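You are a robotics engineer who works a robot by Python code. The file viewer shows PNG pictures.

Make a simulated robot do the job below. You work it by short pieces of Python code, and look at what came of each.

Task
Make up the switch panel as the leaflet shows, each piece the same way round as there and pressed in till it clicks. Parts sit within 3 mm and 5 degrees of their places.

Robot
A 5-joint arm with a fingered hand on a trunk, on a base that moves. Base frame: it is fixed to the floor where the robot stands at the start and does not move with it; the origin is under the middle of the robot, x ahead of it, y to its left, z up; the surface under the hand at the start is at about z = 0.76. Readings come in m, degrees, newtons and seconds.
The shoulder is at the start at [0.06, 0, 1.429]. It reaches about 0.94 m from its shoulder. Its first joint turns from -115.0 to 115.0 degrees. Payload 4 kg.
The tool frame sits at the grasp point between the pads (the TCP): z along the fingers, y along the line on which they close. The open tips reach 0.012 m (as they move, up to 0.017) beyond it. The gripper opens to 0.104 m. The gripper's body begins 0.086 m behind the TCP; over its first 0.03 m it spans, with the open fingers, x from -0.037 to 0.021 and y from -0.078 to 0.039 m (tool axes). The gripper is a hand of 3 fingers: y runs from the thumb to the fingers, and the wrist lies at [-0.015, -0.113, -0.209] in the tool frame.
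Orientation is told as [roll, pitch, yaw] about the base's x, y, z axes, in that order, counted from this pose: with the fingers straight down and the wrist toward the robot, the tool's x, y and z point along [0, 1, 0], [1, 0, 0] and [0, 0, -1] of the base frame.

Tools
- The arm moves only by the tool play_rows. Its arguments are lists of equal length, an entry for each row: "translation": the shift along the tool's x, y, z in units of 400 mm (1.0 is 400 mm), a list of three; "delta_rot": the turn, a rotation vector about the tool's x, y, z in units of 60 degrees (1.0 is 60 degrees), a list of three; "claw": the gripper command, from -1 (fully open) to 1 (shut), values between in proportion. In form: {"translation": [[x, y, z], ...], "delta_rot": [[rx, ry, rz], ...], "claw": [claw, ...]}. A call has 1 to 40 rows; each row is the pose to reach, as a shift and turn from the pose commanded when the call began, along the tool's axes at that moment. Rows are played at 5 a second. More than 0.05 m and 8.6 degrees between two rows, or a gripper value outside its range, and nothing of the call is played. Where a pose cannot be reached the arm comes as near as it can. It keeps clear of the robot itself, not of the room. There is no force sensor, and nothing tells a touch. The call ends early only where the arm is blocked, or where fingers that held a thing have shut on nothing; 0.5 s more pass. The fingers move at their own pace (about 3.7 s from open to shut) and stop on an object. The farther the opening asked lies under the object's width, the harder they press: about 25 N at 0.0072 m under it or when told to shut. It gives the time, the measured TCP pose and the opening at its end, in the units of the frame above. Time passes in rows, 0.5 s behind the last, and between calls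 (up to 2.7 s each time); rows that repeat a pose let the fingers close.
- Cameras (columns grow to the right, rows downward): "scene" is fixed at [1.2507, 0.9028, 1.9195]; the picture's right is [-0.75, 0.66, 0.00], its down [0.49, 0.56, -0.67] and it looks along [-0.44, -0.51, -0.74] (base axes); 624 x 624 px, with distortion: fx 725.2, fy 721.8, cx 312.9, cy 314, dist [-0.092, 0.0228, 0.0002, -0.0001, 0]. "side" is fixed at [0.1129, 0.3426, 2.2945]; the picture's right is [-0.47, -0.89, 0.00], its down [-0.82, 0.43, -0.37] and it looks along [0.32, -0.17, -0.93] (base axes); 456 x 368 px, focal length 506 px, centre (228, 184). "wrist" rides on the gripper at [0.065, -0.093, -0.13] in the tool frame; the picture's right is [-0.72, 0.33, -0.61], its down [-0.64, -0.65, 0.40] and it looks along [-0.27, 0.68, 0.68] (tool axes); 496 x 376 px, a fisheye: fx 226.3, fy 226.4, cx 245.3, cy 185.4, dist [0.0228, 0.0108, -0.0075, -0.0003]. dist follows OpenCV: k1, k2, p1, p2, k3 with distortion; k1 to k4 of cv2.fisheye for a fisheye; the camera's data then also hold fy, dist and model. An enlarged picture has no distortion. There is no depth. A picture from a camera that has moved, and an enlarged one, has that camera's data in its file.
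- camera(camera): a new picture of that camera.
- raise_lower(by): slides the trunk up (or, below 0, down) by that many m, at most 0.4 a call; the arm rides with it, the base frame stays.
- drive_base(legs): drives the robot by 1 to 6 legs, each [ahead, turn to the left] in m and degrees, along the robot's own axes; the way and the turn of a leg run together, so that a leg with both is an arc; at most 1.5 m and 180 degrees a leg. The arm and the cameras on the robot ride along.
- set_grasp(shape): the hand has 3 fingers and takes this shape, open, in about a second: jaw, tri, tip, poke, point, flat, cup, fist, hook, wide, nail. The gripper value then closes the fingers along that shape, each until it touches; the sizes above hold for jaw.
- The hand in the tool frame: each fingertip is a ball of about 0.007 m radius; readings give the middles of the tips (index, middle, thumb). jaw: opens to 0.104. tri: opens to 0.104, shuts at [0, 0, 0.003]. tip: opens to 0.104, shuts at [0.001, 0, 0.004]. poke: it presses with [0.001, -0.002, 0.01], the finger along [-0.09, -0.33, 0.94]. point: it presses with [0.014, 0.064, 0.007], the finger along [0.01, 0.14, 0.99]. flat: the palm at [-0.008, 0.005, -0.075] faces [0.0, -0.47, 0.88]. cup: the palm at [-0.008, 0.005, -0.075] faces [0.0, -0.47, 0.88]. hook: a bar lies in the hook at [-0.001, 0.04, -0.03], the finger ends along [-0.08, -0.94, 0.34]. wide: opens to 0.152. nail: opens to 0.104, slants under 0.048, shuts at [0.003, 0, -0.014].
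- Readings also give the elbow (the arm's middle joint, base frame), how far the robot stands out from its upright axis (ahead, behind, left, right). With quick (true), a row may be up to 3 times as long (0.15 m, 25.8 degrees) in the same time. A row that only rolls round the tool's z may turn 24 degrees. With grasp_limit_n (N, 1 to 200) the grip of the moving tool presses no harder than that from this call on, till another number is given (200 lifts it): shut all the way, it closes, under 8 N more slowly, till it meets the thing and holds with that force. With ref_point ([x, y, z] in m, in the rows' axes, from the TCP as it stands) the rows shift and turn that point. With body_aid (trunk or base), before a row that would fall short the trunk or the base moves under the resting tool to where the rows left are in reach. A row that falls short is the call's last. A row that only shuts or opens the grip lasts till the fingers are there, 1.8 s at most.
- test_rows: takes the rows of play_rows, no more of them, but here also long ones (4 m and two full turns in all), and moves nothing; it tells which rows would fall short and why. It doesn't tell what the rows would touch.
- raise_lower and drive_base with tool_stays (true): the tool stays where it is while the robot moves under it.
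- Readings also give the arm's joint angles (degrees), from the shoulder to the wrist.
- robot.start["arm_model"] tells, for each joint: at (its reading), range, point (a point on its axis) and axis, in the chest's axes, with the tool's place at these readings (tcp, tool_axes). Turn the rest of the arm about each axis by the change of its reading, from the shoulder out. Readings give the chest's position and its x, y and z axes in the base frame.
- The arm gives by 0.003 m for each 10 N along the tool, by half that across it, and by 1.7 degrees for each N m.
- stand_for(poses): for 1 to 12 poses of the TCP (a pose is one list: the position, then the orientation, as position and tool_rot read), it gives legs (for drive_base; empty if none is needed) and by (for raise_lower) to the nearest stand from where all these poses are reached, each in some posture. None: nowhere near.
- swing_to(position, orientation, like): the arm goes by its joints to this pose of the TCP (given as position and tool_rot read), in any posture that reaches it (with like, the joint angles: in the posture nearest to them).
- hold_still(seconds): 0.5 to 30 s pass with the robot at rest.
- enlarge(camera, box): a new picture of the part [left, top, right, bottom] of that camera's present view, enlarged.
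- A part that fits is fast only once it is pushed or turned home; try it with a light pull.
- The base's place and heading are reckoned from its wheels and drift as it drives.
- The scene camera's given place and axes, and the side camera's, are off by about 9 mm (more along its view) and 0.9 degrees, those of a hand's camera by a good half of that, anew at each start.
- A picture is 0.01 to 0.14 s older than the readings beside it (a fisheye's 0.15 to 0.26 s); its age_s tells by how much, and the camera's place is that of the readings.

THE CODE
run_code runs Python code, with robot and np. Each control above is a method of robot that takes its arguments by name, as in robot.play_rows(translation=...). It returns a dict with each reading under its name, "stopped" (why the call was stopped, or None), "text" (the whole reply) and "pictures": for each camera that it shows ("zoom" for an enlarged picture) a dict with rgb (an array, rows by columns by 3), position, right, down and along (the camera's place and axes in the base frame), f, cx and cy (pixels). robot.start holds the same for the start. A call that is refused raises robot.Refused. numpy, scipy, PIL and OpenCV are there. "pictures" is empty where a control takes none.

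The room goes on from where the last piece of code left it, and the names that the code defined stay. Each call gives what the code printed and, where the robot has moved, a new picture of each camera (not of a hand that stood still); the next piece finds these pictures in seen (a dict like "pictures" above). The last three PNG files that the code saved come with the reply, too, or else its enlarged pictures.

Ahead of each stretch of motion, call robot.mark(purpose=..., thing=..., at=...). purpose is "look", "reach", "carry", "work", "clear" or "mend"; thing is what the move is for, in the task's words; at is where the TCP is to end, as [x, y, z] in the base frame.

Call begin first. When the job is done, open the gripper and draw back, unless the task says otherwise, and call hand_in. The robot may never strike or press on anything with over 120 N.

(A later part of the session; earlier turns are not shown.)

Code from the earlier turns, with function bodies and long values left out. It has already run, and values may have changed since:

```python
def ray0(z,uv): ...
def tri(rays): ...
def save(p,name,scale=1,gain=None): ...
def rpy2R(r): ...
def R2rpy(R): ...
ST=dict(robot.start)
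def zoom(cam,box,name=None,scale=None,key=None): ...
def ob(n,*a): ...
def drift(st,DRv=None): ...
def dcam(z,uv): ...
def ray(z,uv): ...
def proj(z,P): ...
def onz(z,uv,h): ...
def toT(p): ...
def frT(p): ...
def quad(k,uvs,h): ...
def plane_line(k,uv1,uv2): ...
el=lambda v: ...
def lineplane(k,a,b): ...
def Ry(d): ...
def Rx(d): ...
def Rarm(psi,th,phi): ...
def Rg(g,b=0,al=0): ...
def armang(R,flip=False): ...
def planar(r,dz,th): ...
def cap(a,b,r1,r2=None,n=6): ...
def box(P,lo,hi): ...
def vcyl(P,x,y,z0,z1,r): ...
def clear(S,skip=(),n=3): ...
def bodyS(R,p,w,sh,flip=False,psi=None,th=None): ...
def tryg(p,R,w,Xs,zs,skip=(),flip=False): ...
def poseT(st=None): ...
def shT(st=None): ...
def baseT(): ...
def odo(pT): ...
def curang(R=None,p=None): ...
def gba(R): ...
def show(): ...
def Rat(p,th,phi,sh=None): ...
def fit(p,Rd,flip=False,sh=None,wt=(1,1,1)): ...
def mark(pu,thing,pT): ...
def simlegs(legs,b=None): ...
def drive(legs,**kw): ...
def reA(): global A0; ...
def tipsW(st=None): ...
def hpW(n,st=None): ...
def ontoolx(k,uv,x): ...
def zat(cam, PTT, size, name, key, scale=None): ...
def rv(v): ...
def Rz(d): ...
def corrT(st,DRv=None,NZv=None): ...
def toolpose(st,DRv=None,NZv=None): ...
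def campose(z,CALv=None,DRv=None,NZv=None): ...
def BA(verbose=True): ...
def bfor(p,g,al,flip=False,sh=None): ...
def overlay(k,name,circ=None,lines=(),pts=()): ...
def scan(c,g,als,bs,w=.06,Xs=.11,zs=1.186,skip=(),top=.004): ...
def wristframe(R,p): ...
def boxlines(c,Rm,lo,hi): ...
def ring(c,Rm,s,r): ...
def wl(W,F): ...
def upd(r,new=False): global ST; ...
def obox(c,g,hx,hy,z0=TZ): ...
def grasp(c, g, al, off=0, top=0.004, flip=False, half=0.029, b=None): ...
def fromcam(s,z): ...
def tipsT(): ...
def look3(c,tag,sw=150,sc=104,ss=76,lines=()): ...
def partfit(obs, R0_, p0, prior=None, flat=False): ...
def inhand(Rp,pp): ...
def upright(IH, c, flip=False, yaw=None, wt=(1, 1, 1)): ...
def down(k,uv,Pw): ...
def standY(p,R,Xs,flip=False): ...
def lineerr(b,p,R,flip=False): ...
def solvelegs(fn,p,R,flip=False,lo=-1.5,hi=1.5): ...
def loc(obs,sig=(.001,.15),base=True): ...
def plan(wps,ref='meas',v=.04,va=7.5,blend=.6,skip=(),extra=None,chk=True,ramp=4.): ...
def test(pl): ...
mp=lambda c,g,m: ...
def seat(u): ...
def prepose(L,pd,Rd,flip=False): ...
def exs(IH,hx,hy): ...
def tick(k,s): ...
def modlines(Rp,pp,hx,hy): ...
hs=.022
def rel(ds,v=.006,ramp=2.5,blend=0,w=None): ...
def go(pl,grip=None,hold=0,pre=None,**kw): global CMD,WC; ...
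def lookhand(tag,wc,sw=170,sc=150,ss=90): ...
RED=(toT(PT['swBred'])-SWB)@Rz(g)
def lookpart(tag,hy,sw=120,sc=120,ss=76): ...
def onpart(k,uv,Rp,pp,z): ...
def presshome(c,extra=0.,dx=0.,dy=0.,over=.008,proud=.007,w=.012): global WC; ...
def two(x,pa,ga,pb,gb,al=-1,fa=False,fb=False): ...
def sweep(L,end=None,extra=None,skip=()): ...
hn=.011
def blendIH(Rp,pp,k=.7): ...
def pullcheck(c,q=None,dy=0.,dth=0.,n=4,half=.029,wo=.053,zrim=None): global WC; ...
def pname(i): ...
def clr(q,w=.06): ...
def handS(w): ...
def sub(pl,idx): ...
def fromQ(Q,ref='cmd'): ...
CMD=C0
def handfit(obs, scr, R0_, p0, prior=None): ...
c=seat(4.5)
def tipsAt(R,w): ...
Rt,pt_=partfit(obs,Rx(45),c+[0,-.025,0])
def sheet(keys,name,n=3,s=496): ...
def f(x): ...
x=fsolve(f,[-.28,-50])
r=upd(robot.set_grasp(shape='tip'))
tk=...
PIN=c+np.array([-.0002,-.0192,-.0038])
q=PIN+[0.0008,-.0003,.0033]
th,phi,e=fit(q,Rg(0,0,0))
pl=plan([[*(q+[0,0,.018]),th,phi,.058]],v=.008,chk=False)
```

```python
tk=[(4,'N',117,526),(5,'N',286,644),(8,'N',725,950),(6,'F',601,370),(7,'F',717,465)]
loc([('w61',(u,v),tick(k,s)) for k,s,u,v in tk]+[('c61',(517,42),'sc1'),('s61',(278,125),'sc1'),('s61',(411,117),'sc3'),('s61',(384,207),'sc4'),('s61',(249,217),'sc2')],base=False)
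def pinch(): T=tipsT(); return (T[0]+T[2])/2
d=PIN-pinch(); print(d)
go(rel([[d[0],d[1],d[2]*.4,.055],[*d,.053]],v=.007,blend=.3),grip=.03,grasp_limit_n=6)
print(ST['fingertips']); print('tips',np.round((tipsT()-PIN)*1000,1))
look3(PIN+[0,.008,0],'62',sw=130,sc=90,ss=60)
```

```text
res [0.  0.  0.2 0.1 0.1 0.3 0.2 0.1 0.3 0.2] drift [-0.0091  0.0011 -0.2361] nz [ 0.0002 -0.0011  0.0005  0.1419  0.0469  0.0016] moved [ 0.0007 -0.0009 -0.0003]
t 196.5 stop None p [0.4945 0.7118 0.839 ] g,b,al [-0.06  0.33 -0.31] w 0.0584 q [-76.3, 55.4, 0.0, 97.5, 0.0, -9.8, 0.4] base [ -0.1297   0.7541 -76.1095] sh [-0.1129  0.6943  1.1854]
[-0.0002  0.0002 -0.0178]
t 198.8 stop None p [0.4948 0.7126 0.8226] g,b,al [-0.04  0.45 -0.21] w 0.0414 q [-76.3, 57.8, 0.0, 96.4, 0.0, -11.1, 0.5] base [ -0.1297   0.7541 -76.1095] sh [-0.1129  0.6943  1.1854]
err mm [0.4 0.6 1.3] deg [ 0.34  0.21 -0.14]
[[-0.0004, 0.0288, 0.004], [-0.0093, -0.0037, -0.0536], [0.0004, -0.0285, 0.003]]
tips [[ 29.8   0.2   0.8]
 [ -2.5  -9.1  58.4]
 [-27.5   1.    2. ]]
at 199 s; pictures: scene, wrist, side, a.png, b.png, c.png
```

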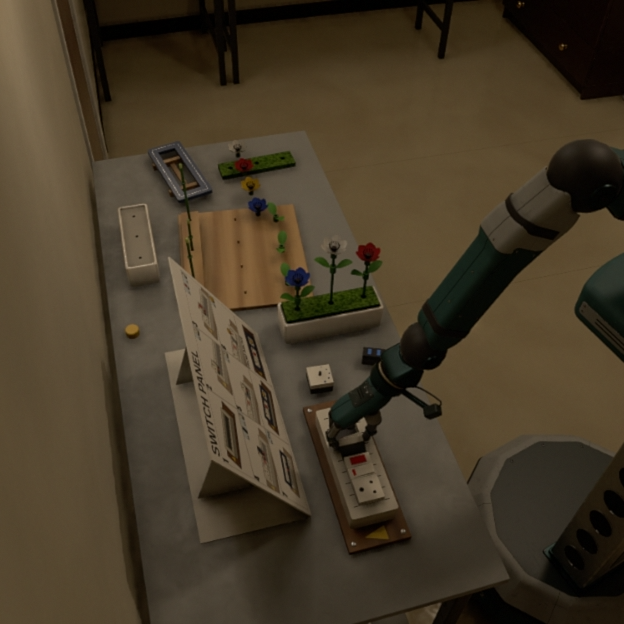

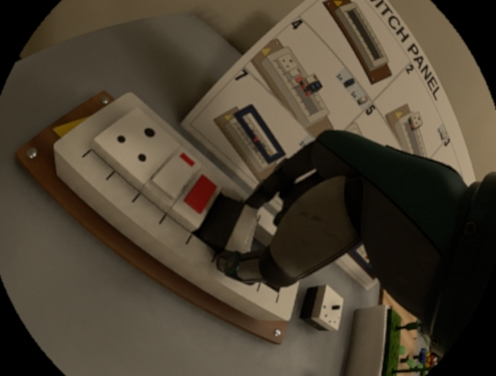

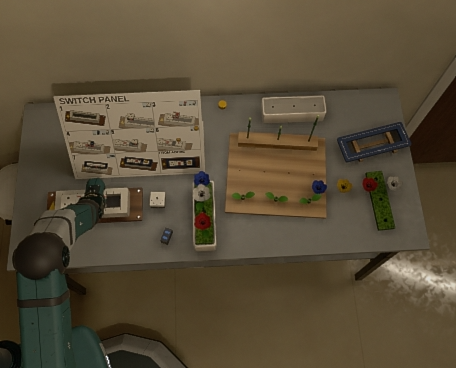

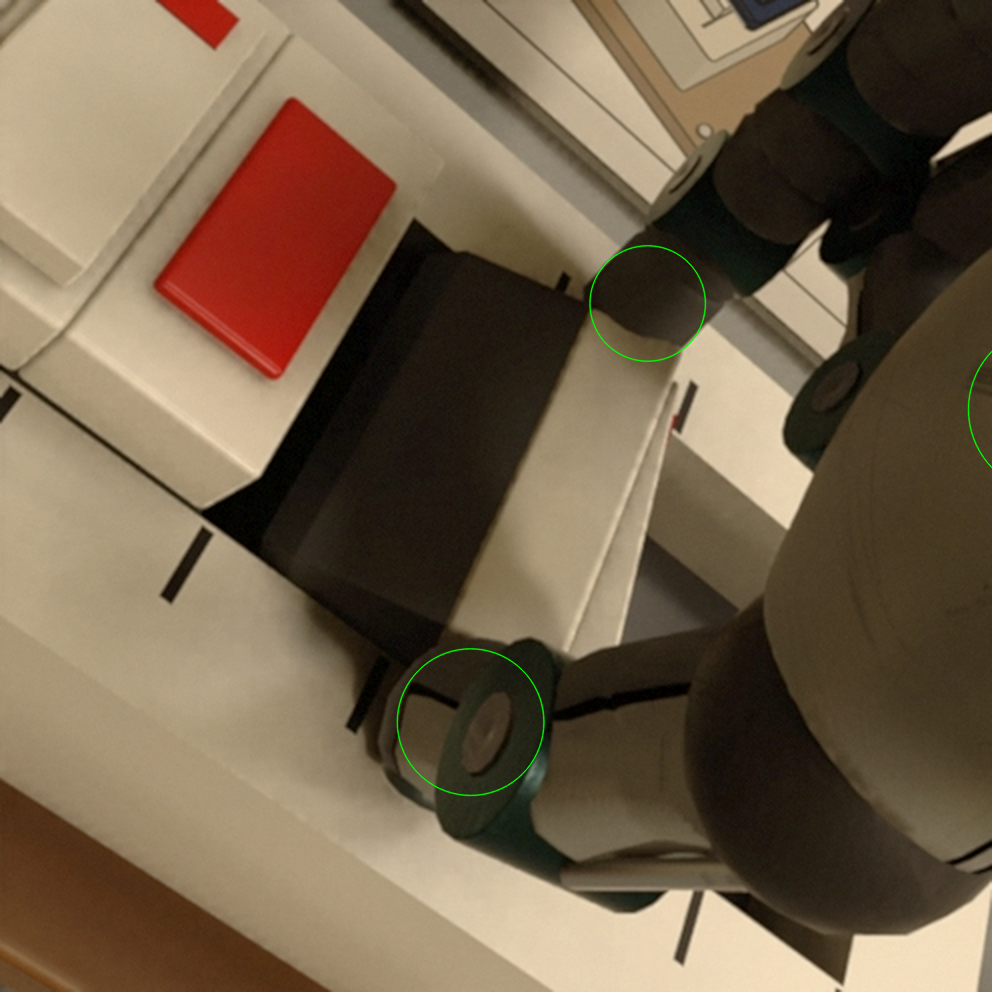

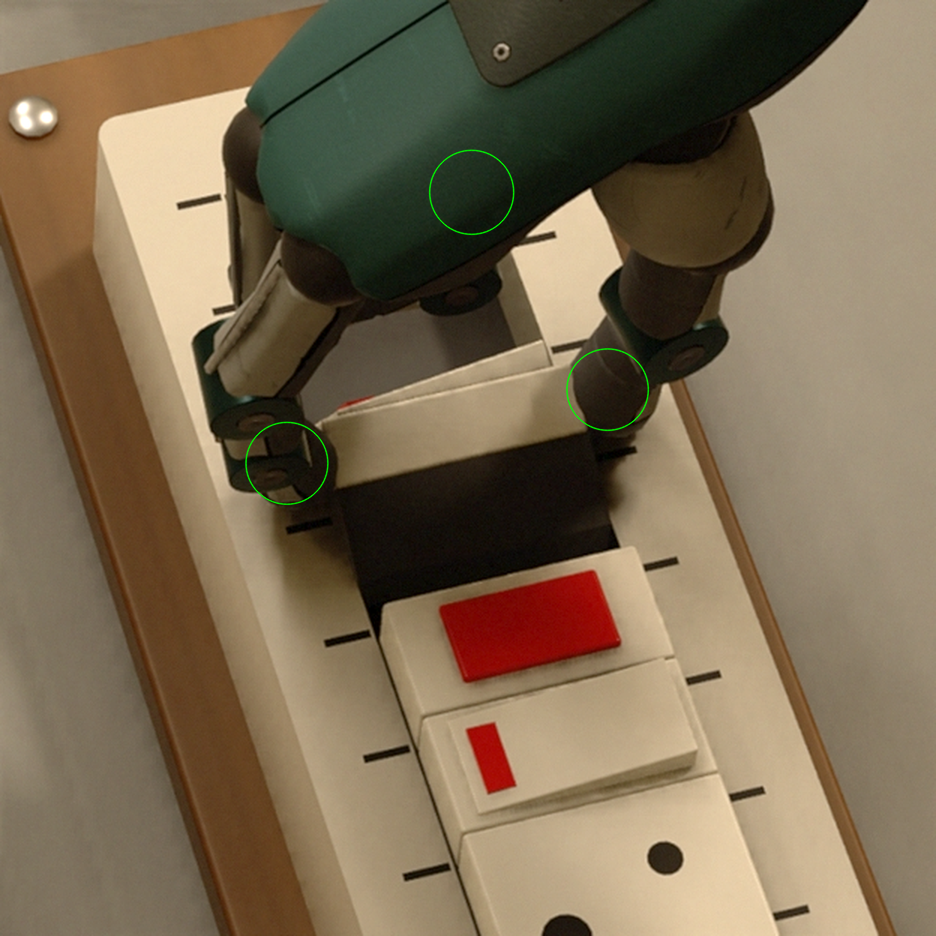

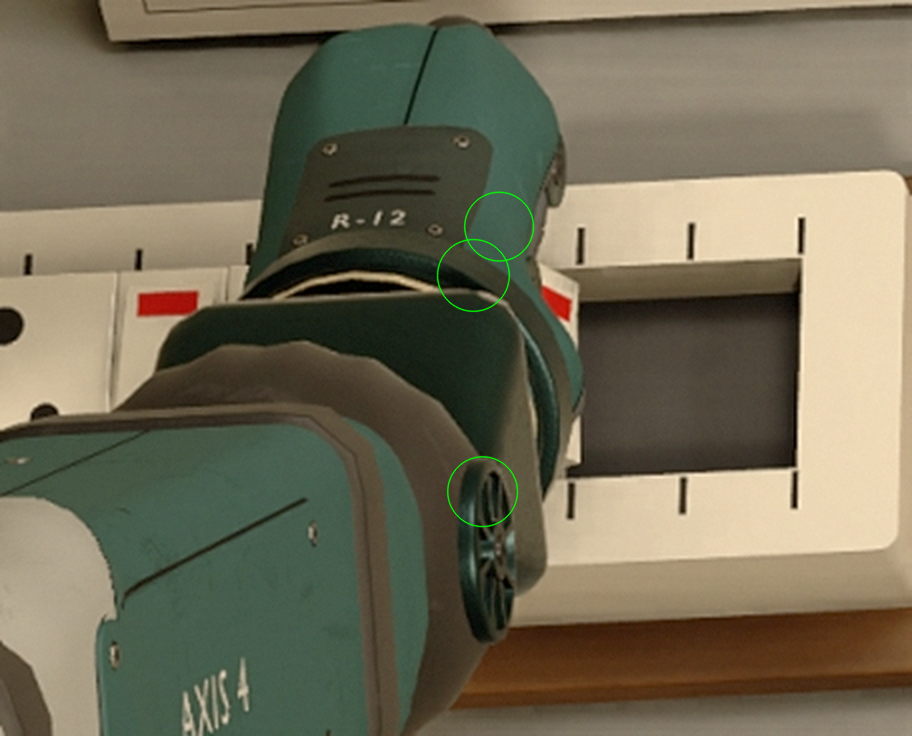

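```python
tk=[(4,'N',186.5,565),(5,'N',368,694),(6,'F',686,407)]
loc([('w62',(u,v),tick(k,s)) for k,s,u,v in tk]+[('c62',(501,51),'sc1'),('s62',(330,149),'sc1'),('s62',(462,142),'sc3'),('s62',(435,230),'sc4'),('s62',(301,240),'sc2')],base=False)
print('tips in part',np.round((tipsT()-pt_)@Rt*1000,1),pinch()-c)
go(rel([[0,.005,.0015],[0,.0108,.0062]],v=.003,blend=.3,ramp=2),hold=1)
print(ST['fingertips'],pinch()-c)
look3(PIN+[0,.012,0],'63',sw=130,sc=90,ss=60)
```

```text
res [0.  0.1 0.2 0.3 0.1 0.1 0.3 0.2] drift [-0.0091  0.0011 -0.2361] nz [-0.0001 -0.0008  0.0001  0.1214  0.0698  0.0189] moved [-0.0004  0.0002 -0.0004]
t 198.8 stop None p [0.4944 0.7128 0.8222] g,b,al [-0.02  0.42 -0.22] w 0.0414 q [-76.3, 57.8, 0.0, 96.4, 0.0, -11.1, 0.5] base [ -0.1297   0.7541 -76.1095] sh [-0.1129  0.6943  1.1854]
tips in part [[ 29.4   7.9  -6.5]
 [ -4.1  54.   28.3]
 [-27.9   6.9  -5.4]] [ 0.0006 -0.0185 -0.0029]
t 200.3 stop None p [0.4932 0.7217 0.8275] g,b,al [ 1.19  0.19 -0.19] w 0.0407 q [-77.3, 56.9, 0.0, 97.0, 0.0, -10.8, 0.1] base [ -0.1297   0.7541 -76.1095] sh [-0.1126  0.6941  1.1854]
err mm [-1.2 -1.  -0. ] deg [0.08 0.19 0.08]
[[-0.0004, 0.0288, 0.004], [-0.0087, -0.003, -0.0576], [-0.0002, -0.0265, 0.0036]] [ 0.0004 -0.0098  0.0021]
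at 200 s; pictures: scene, wrist, side, a.png, b.png, c.png
```

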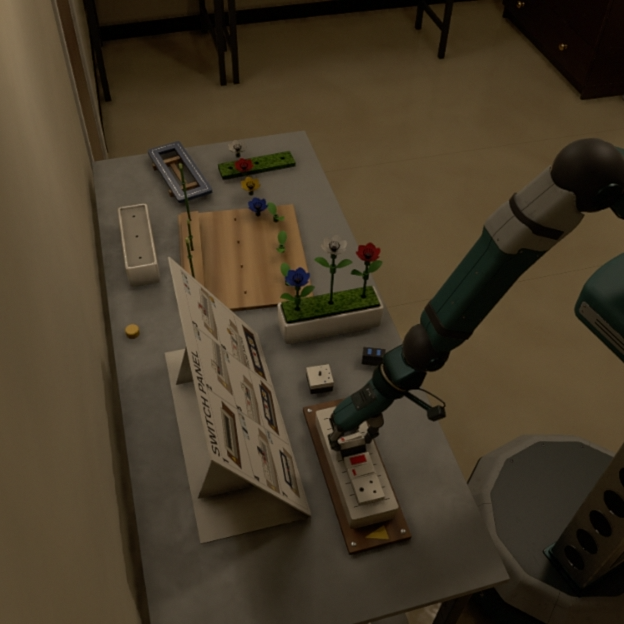

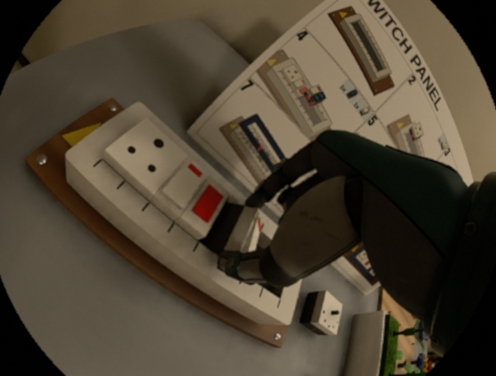

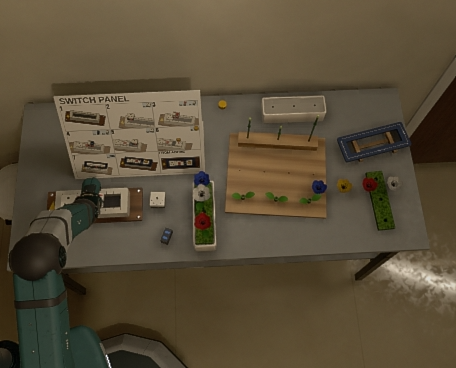

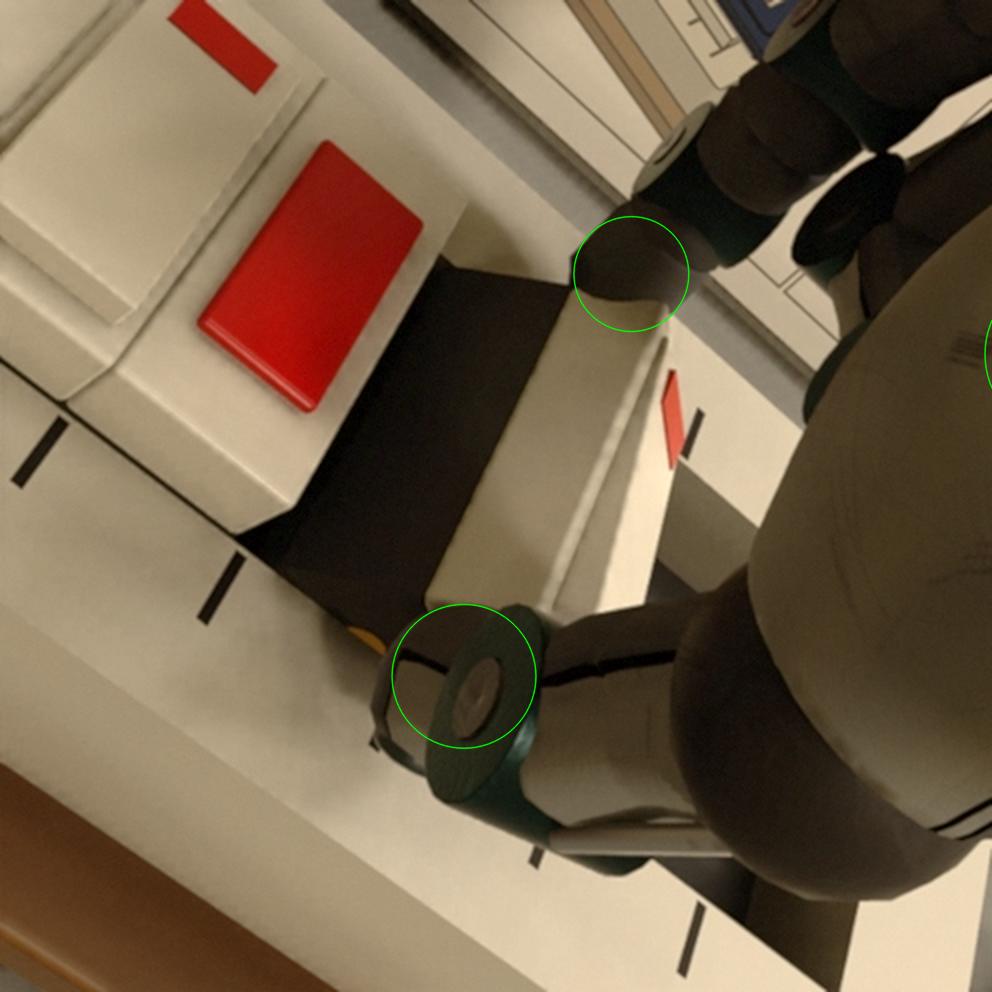

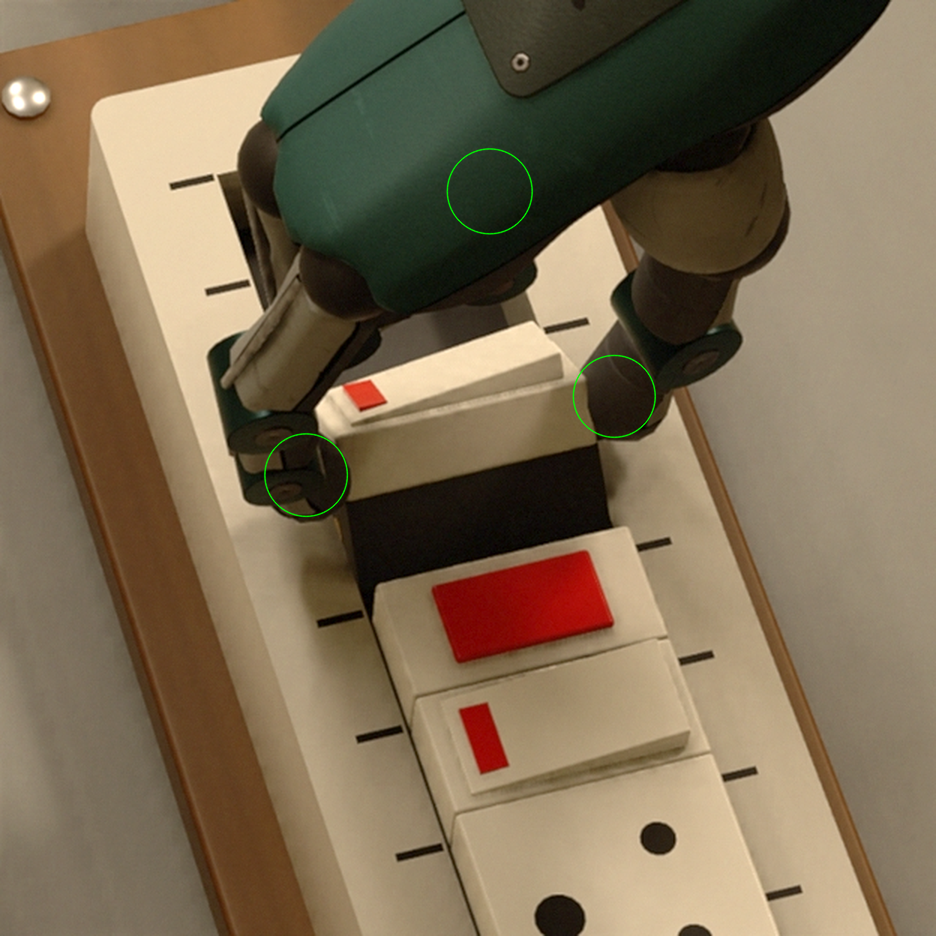

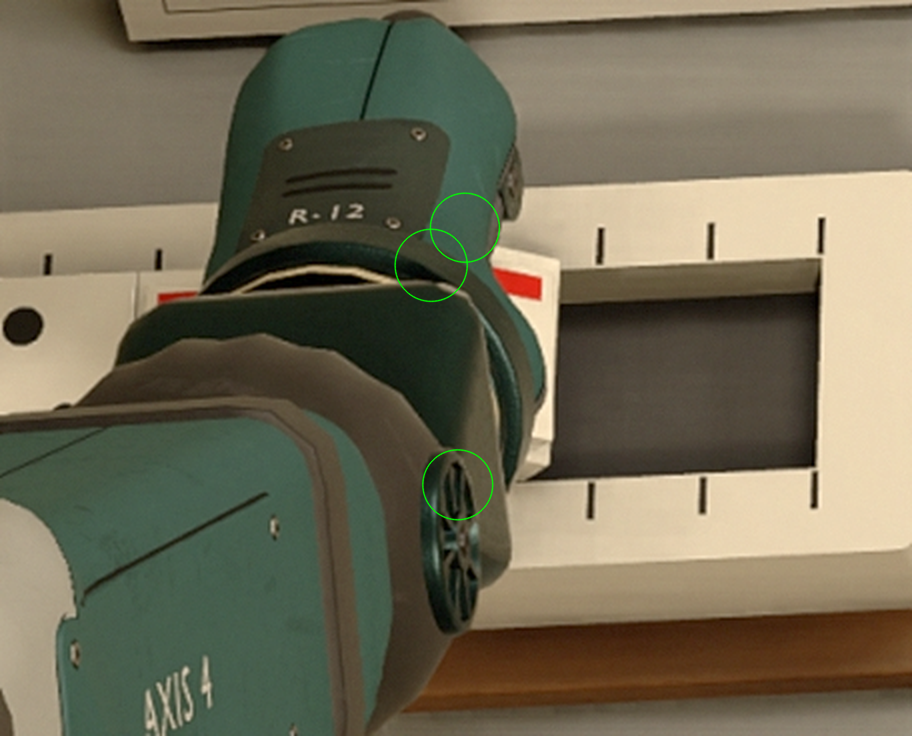

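```python
tk=[(3,'N',40.5,452.5),(4,'N',221,588),(6,'F',694,434),(7,'N',691,939)]
loc([('w63',(u,v),tick(k,s)) for k,s,u,v in tk]+[('c63',(520,62),'sc1'),('s63',(286,144),'sc1'),('s63',(419,134),'sc3'),('s63',(393,223),'sc4'),('s63',(258,236),'sc2')],base=False)
obs=[('w63',(674,420),RED),('w63',(570,288),(hs,hn,-.012)),('w63',(425,598),(-hs,hn,-.012)),('w63',(669,305),(hs,hn,0)),('c63',(365,395),RED),('c63',(350,501),(hs,hn,-.012)),('c63',(597,444),(-hs,hn,-.012)),('c63',(586,376),(-hs,hn,0)),('s63',(560,260),(hs,-hn,0)),('s63',(551,466),(-hs,-hn,0))]
Rt2,pt2=partfit(obs,Rx(45),c+[0,-.018,0]); print(pt2-c)
def rep(Rt,pt_):
    for y,z in((hn,0),(-hn,0),(hn,-.0285),(.009,-.032),(-.009,-.032),(0,-.022)): print(y,z,np.round((pt_+Rt@[0,y,z]-c)*1000,1))
    print('tips in part',np.round((tipsT()-pt_)@Rt*1000,1)[[0,2]],pinch()-c)
rep(Rt2,pt2)
```

```text
res [0.2 0.2 0.3 0.1 0.2 0.2 0.  0.2 0.2] drift [-0.0091  0.0011 -0.2361] nz [ 0.0006 -0.0006  0.0007  0.0176  0.1398 -0.001 ] moved [0.0005 0.0005 0.0006]
t 200.3 stop None p [0.4937 0.7223 0.8281] g,b,al [ 1.17  0.07 -0.21] w 0.0407 q [-77.3, 56.9, 0.0, 97.0, 0.0, -10.8, 0.1] base [ -0.1297   0.7541 -76.1095] sh [-0.1126  0.6941  1.1854]
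part p [0.494  0.712  0.8239] tiltX,tiltY,yaw [42.56  0.16 -0.25] res mm [0.4 0.3 0.4 0.2 0.5 0.  0.2 0.1 0.5 0.2]
[ 0.     -0.0192  0.0023]
0.011 0 [  0.1 -11.1   9.7]
-0.011 0 [ -0.  -27.3  -5.1]
0.011 -0.0285 [ -0.    8.2 -11.3]
0.009 -0.032 [ -0.    9.1 -15.2]
-0.009 -0.032 [ -0.1  -4.2 -27.4]
0 -0.022 [ -0.   -4.3 -13.9]
tips in part [[ 28.5   7.9  -6.9]
 [-26.8   7.3  -6. ]] [ 0.0009 -0.0092  0.0027]
at 200 s; pictures: none, as the robot has not moved
```

```python
go(rel([[-.0002,.0062,.0017],[-.0004,.0117,.001],[-.0005,.016,-.0003]],v=.003,blend=.3,ramp=2),hold=1)
print(ST['fingertips'],pinch()-c)
look3(c+[0,0,0],'64',sw=130,sc=90,ss=60)
```

```text
t 202.3 stop None p [0.4942 0.7374 0.8291] g,b,al [ 2.67  0.   -0.27] w 0.0407 q [-78.7, 57.0, 0.0, 96.7, 0.0, -10.5, 0.1] base [ -0.1297   0.7541 -76.1095] sh [-0.1127  0.6941  1.1854]
err mm [ 0.3 -1.4  1.9] deg [-0.13  0.26  0.04]
[[-0.0004, 0.0288, 0.004], [-0.0087, -0.003, -0.0576], [0.001, -0.0267, 0.0029]] [0.0012 0.0065 0.0041]
at 202 s; pictures: scene, wrist, side, a.png, b.png, c.png
```

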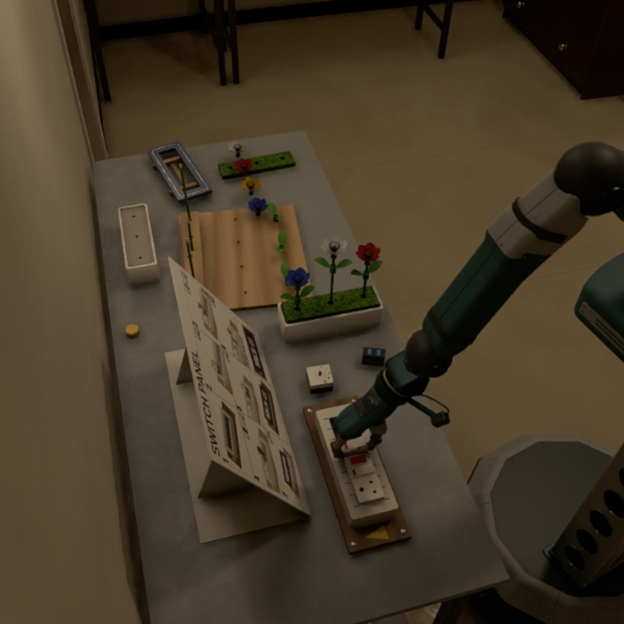

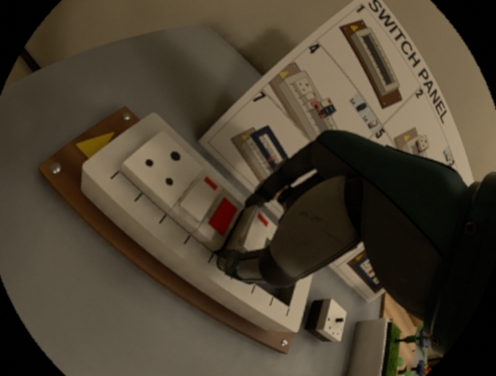

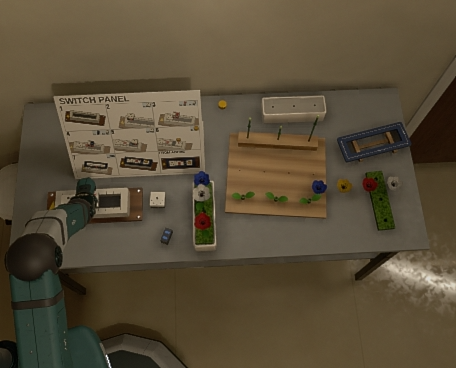

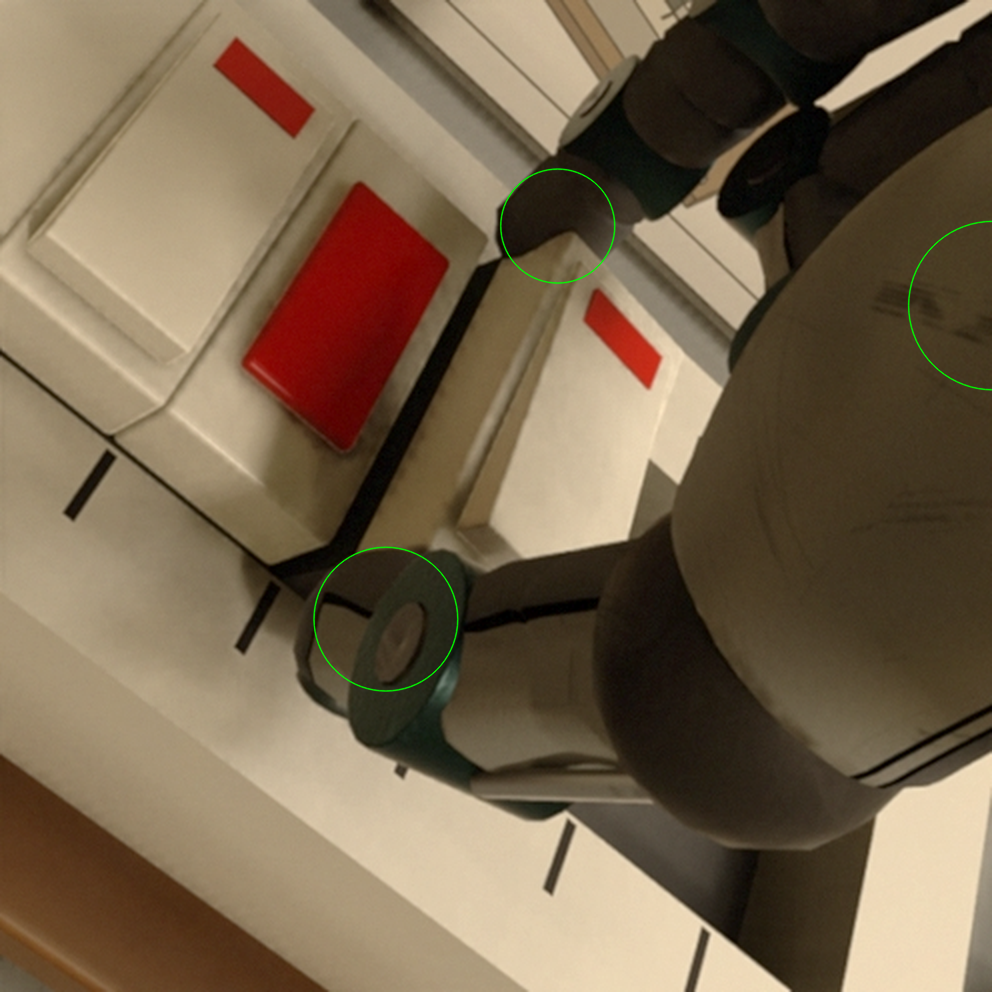

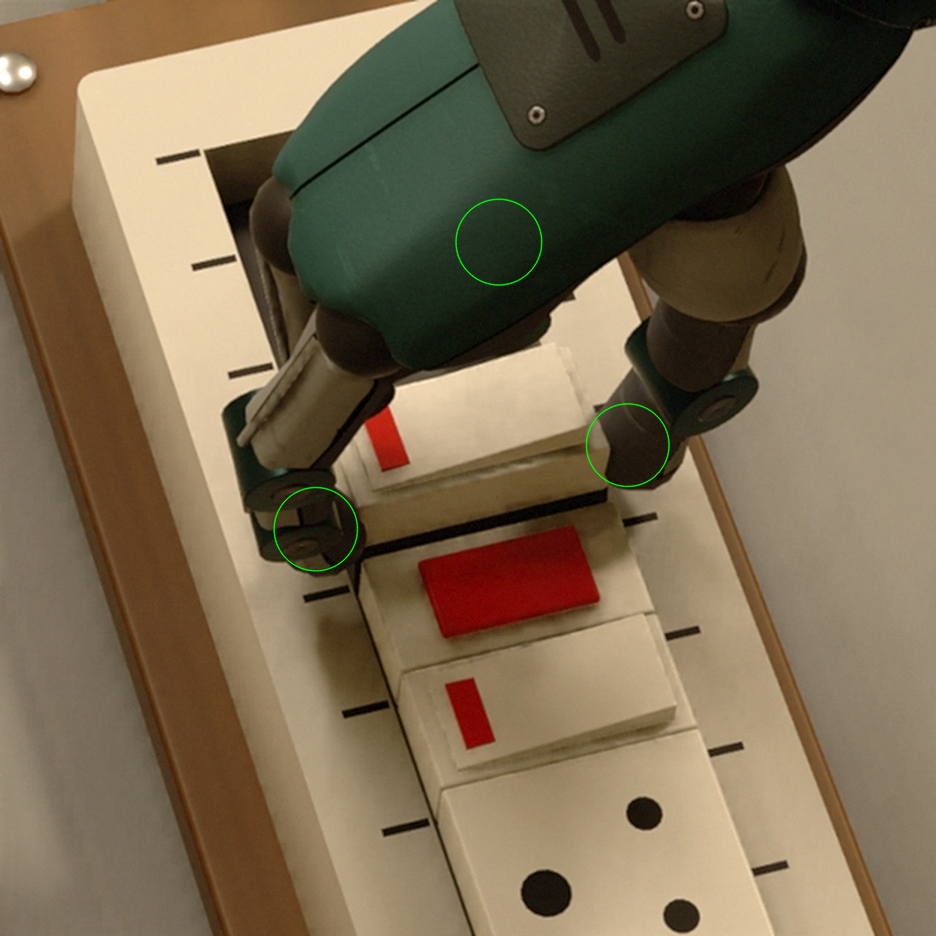

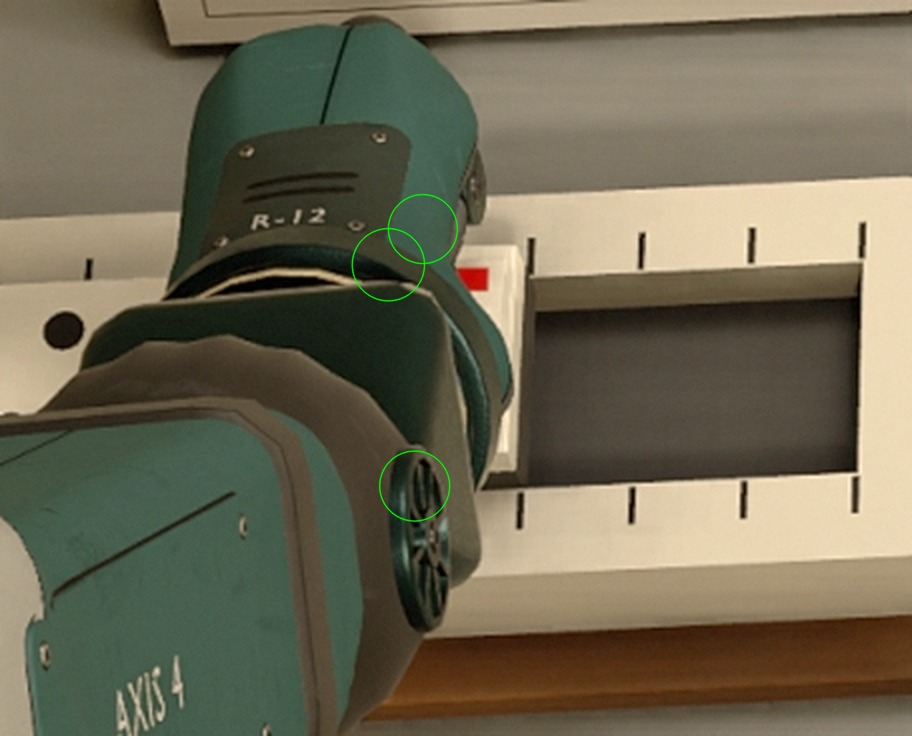

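```python
tk=[(3,'N',90,486),(4,'N',257.5,618),(6,'N',559.5,857)]
loc([('w64',(u,v),tick(k,s)) for k,s,u,v in tk]+[('c64',(536,115),'sc1'),('c64',(695,10),'sc2'),('s64',(247,151),'sc1'),('s64',(380,138),'sc3'),('s64',(356,226),'sc4'),('s64',(222,242),'sc2')],base=False)
obs=[('w64',(623,339),RED),('w64',(503,257),(hs,hn,-.012)),('w64',(573,231),(hs,hn,0)),('w64',(684,350),(hs,-hn,0)),('c64',(365,547),(hs,hn,-.012)),('c64',(607,490),(-hs,hn,-.012)),('c64',(571,348),(-hs,-hn,0)),('s64',(517,245),(hs,-hn,0)),('s64',(516,471),(-hs,-hn,-.012))]
Rt2,pt2=partfit(obs,Rx(5),c+[0,0,.01]); print(pt2-c); rep(Rt2,pt2)
```

```text
res [0.  0.1 0.1 0.3 0.4 0.2 0.2 0.4 0.3] drift [-0.0091  0.0011 -0.2361] nz [ 0.0003 -0.0007 -0.0001  0.0496  0.0799  0.0104] moved [-0.0003 -0.0002 -0.0008]
t 202.3 stop None p [0.4939 0.7372 0.8283] g,b,al [ 2.68  0.06 -0.23] w 0.0407 q [-78.7, 57.0, 0.0, 96.7, 0.0, -10.5, 0.1] base [ -0.1297   0.7541 -76.1095] sh [-0.1127  0.6941  1.1854]
part p [0.4935 0.729  0.831 ] tiltX,tiltY,yaw [ 6.87 -1.82  1.04] res mm [0.3 0.3 0.  0.6 0.7 0.1 0.5 0.8 0.5]
[-0.0004 -0.0022  0.0095]
0.011 0 [-0.6  8.7 10.8]
-0.011 0 [ -0.2 -13.2   8.1]
0.011 -0.0285 [  0.3  12.1 -17.5]
0.009 -0.032 [  0.4  10.5 -21.2]
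-0.009 -0.032 [  0.7  -7.3 -23.4]
0 -0.022 [  0.3   0.4 -12.4]
tips in part [[ 29.    7.7  -8.8]
 [-26.4   7.7  -5.6]] [0.001  0.0063 0.0033]
at 202 s; pictures: none, as the robot has not moved
```

```python
go(rel([[0,.0016,-.002],[0,.0018,-.0088]],v=.003,blend=.3,ramp=2),hold=1,grasp_limit_n=12)
print(ST['fingertips'],pinch()-c)
look3(c+[0,0,0],'65',sw=130,sc=90,ss=60)
```

```text
t 203.6 stop None p [0.4952 0.7407 0.8224] g,b,al [2.74 0.27 0.07] w 0.0394 q [-79.0, 58.0, 0.0, 96.1, 0.0, -11.3, 0.3] base [ -0.1297   0.7541 -76.1095] sh [-0.1145  0.6934  1.1861]
err mm [1.3 0.1 4. ] deg [ 0.16 -0.06 -0.06]
[[-0.0004, 0.0272, 0.0032], [-0.0087, -0.003, -0.0576], [0.0006, -0.0261, 0.003]] [ 0.0017  0.0096 -0.0023]
at 204 s; pictures: scene, wrist, side, a.png, b.png, c.png
```

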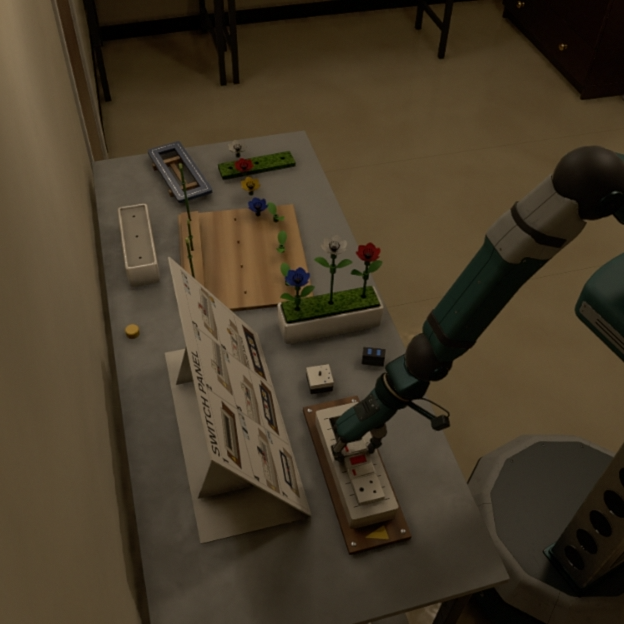

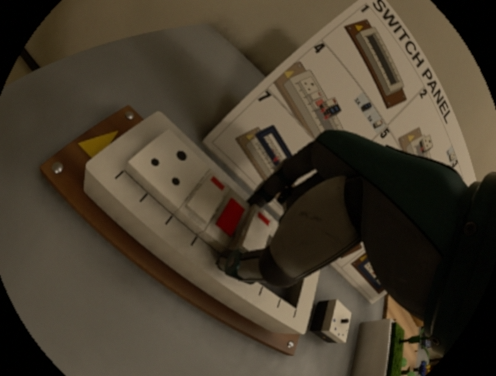

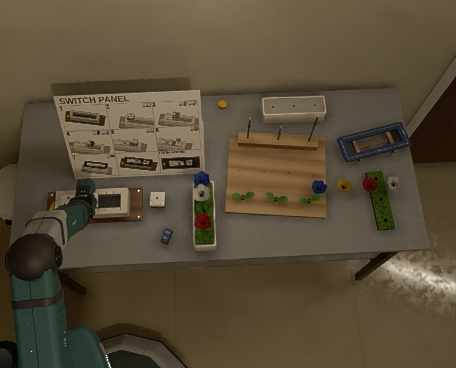

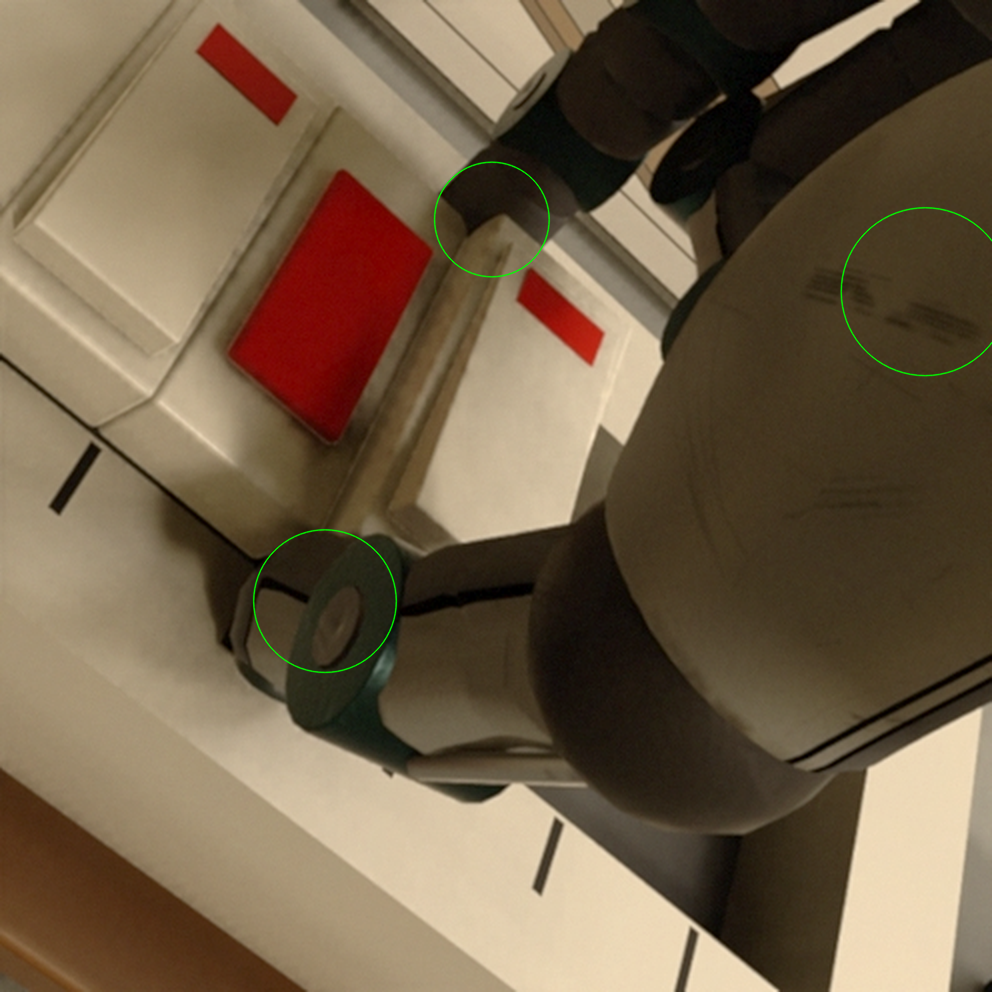

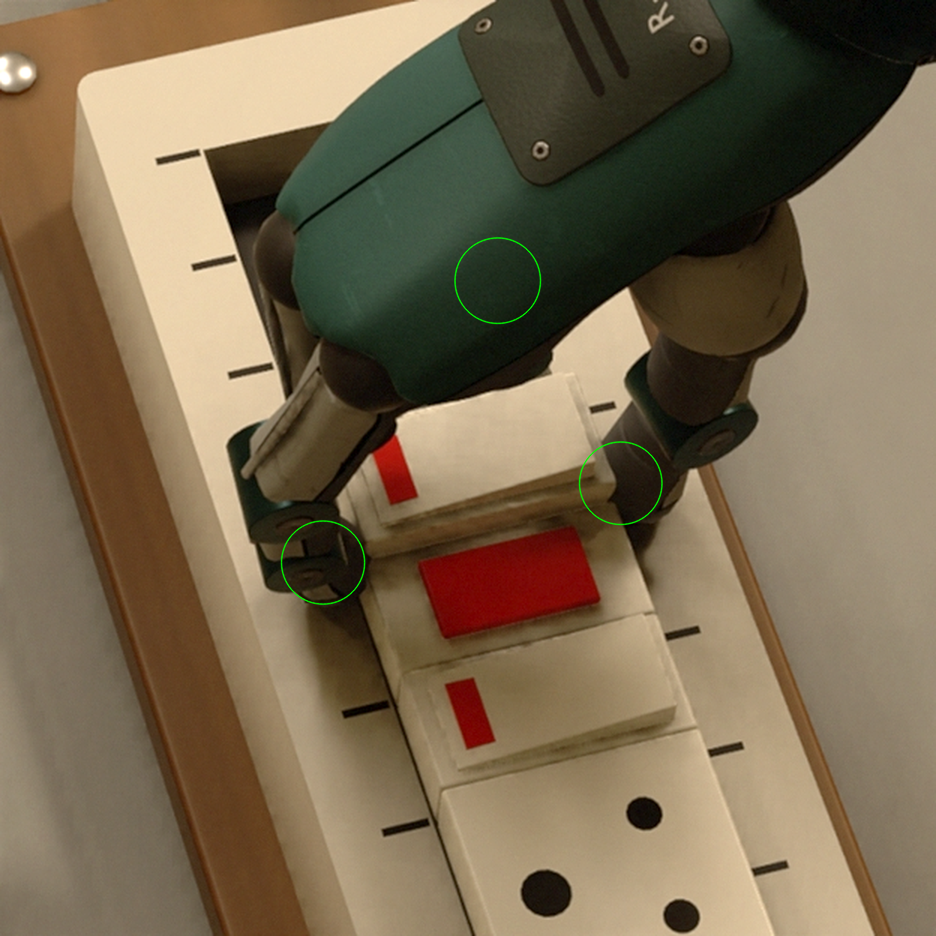

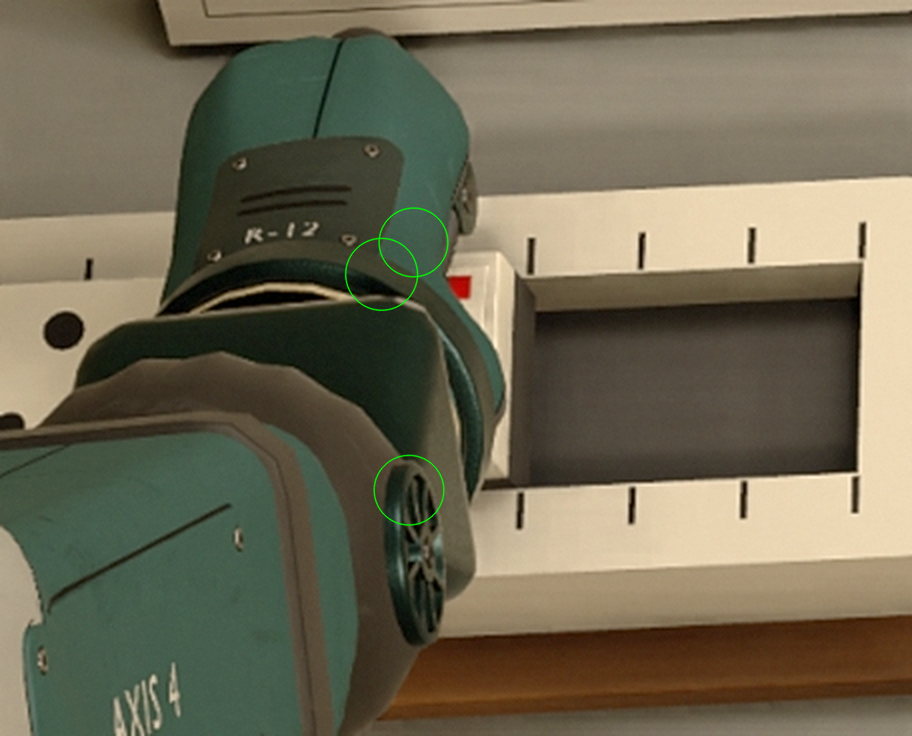

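```python
tk=[(3,'N',75,478.5),(6,'N',548.5,856.5)]
loc([('w65',(u,v),tick(k,s)) for k,s,u,v in tk]+[('c65',(541,150),'sc1'),('c65',(699,45),'sc2'),('c65',(484,25),'sc3'),('s65',(239,163),'sc1'),('s65',(372,151),'sc3'),('s65',(348,239),'sc4'),('s65',(214,256),'sc2')],base=False)
obs=[('w65',(561,316.5),RED),('w65',(504,213),(hs,hn,0)),('w65',(629,318),(hs,-hn,0)),('c65',(612,481),(-hs,hn,0)),('c65',(365,537),(hs,hn,0)),('c65',(574,373),(-hs,-hn,0)),('s65',(500,252),(hs,-hn,0)),('s65',(515,269),(hs,-hn,-.012)),('s65',(509,478),(-hs,-hn,-.012))]
Rt2,pt2=partfit(obs,Rx(0),c+[0,0,.005]); print(pt2-c); rep(Rt2,pt2)
print('ref swB red',toT(onz('w65',(246.5,74),c[2]+RED[2]))-seat(2.5),toT(onz('c65',(470,713.5),c[2]+RED[2]))-seat(2.5))
```

```text
res [0.2 0.2 0.3 0.2 0.3 0.4 0.2 0.5 0.2] drift [-0.0091  0.0011 -0.2361] nz [-0.0008 -0.0004  0.0001  0.0065  0.1328  0.0135] moved [-0.001  -0.0002  0.0003]
t 203.6 stop None p [0.4941 0.7405 0.8227] g,b,al [2.74 0.21 0.04] w 0.0394 q [-79.0, 58.0, 0.0, 96.1, 0.0, -11.3, 0.3] base [ -0.1297   0.7541 -76.1095] sh [-0.1145  0.6934  1.1861]
part p [0.4941 0.7327 0.8268] tiltX,tiltY,yaw [ 0.05 -1.61  0.92] res mm [0.4 0.1 1.6 0.3 0.6 0.5 0.3 0.4 0.4]
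[0.0001 0.0014 0.0052]
0.011 0 [-0.1 12.4  5.2]
-0.011 0 [ 0.3 -9.5  5.2]
0.011 -0.0285 [  0.7  12.5 -23.3]
0.009 -0.032 [  0.9  10.5 -26.8]
-0.009 -0.032 [  1.2  -7.5 -26.8]
0 -0.022 [  0.7   1.5 -16.8]
tips in part [[ 27.2   8.3  -8.1]
 [-26.1   7.6  -6.4]] [ 0.0007  0.0094 -0.002 ]
ref swB red [0.0139 0.0012 0.0024] [0.0141 0.0012 0.0024]
at 204 s; pictures: none, as the robot has not moved
```

```python
off=np.array([-.0003,-.0003,.0008])   # true minus commanded when unloaded
_,th,phi=curang(*CMD); thQ=33.; w=.016
R,_=Rat(c,thQ,phi); tp=np.array([[0,w/2+.007,.004],[0,-w/2-.0075,.003]])@R.T; m=tp.mean(0)
qA=np.array([c[0]-m[0],c[1]+.0025-m[1],c[2]+.0037-(m[2]-.008)])-off; print(qA,CMD[1],tp)
p0=CMD[1]
Q=[[*p0,th,phi,.051],[*(p0+[0,0,.008]),th,phi,.051],[*(p0+[0,-.002,.02]),th-1.5,phi,.051],[*(qA+[0,0,.0085]),thQ,phi,.05],[*(qA+[0,0,.0085]),thQ,phi,w]]+[[*(qA+[0,0,z]),thQ,phi,w] for z in(.005,.001,-.003,-.0065,-.0085,-.0085)]
pl=fromQ(Q); pl['rows']['translation'][0]=[0,0,0]; pl['rows']['delta_rot'][0]=[0,0,0]
mark('work','switch',qA)
go(pl); print(ST['fingertips'],np.round((tipsT()-c)*1000,1))
look3(c,'66',sw=130,sc=90,ss=60)
```

```text
[0.4948 0.734  0.836 ] [0.4939 0.7406 0.8184] [[ 0.0147  0.0005 -0.005 ]
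 [-0.0157 -0.0005 -0.0019]]
t 208.5 stop None p [0.4958 0.7349 0.8361] g,b,al [ 2.11  0.15 -3.89] w 0.0138 q [-78.4, 56.6, 0.0, 93.5, 0.0, -3.4, 0.4] base [ -0.1297   0.7541 -76.1095] sh [-0.1143  0.6941  1.1866]
err mm [1.1 0.8 8.7] deg [ 0.02 -0.11 -0.08]
[[0.0004, 0.0151, 0.0041], [-0.0086, -0.0031, -0.0482], [-0.0002, -0.0142, 0.0036]] [[ 16.6   4.6   9.4]
 [  2.4  -5.1  62.8]
 [-12.5   2.9  11.9]]
at 209 s; pictures: scene, wrist, side, a.png, b.png, c.png
```

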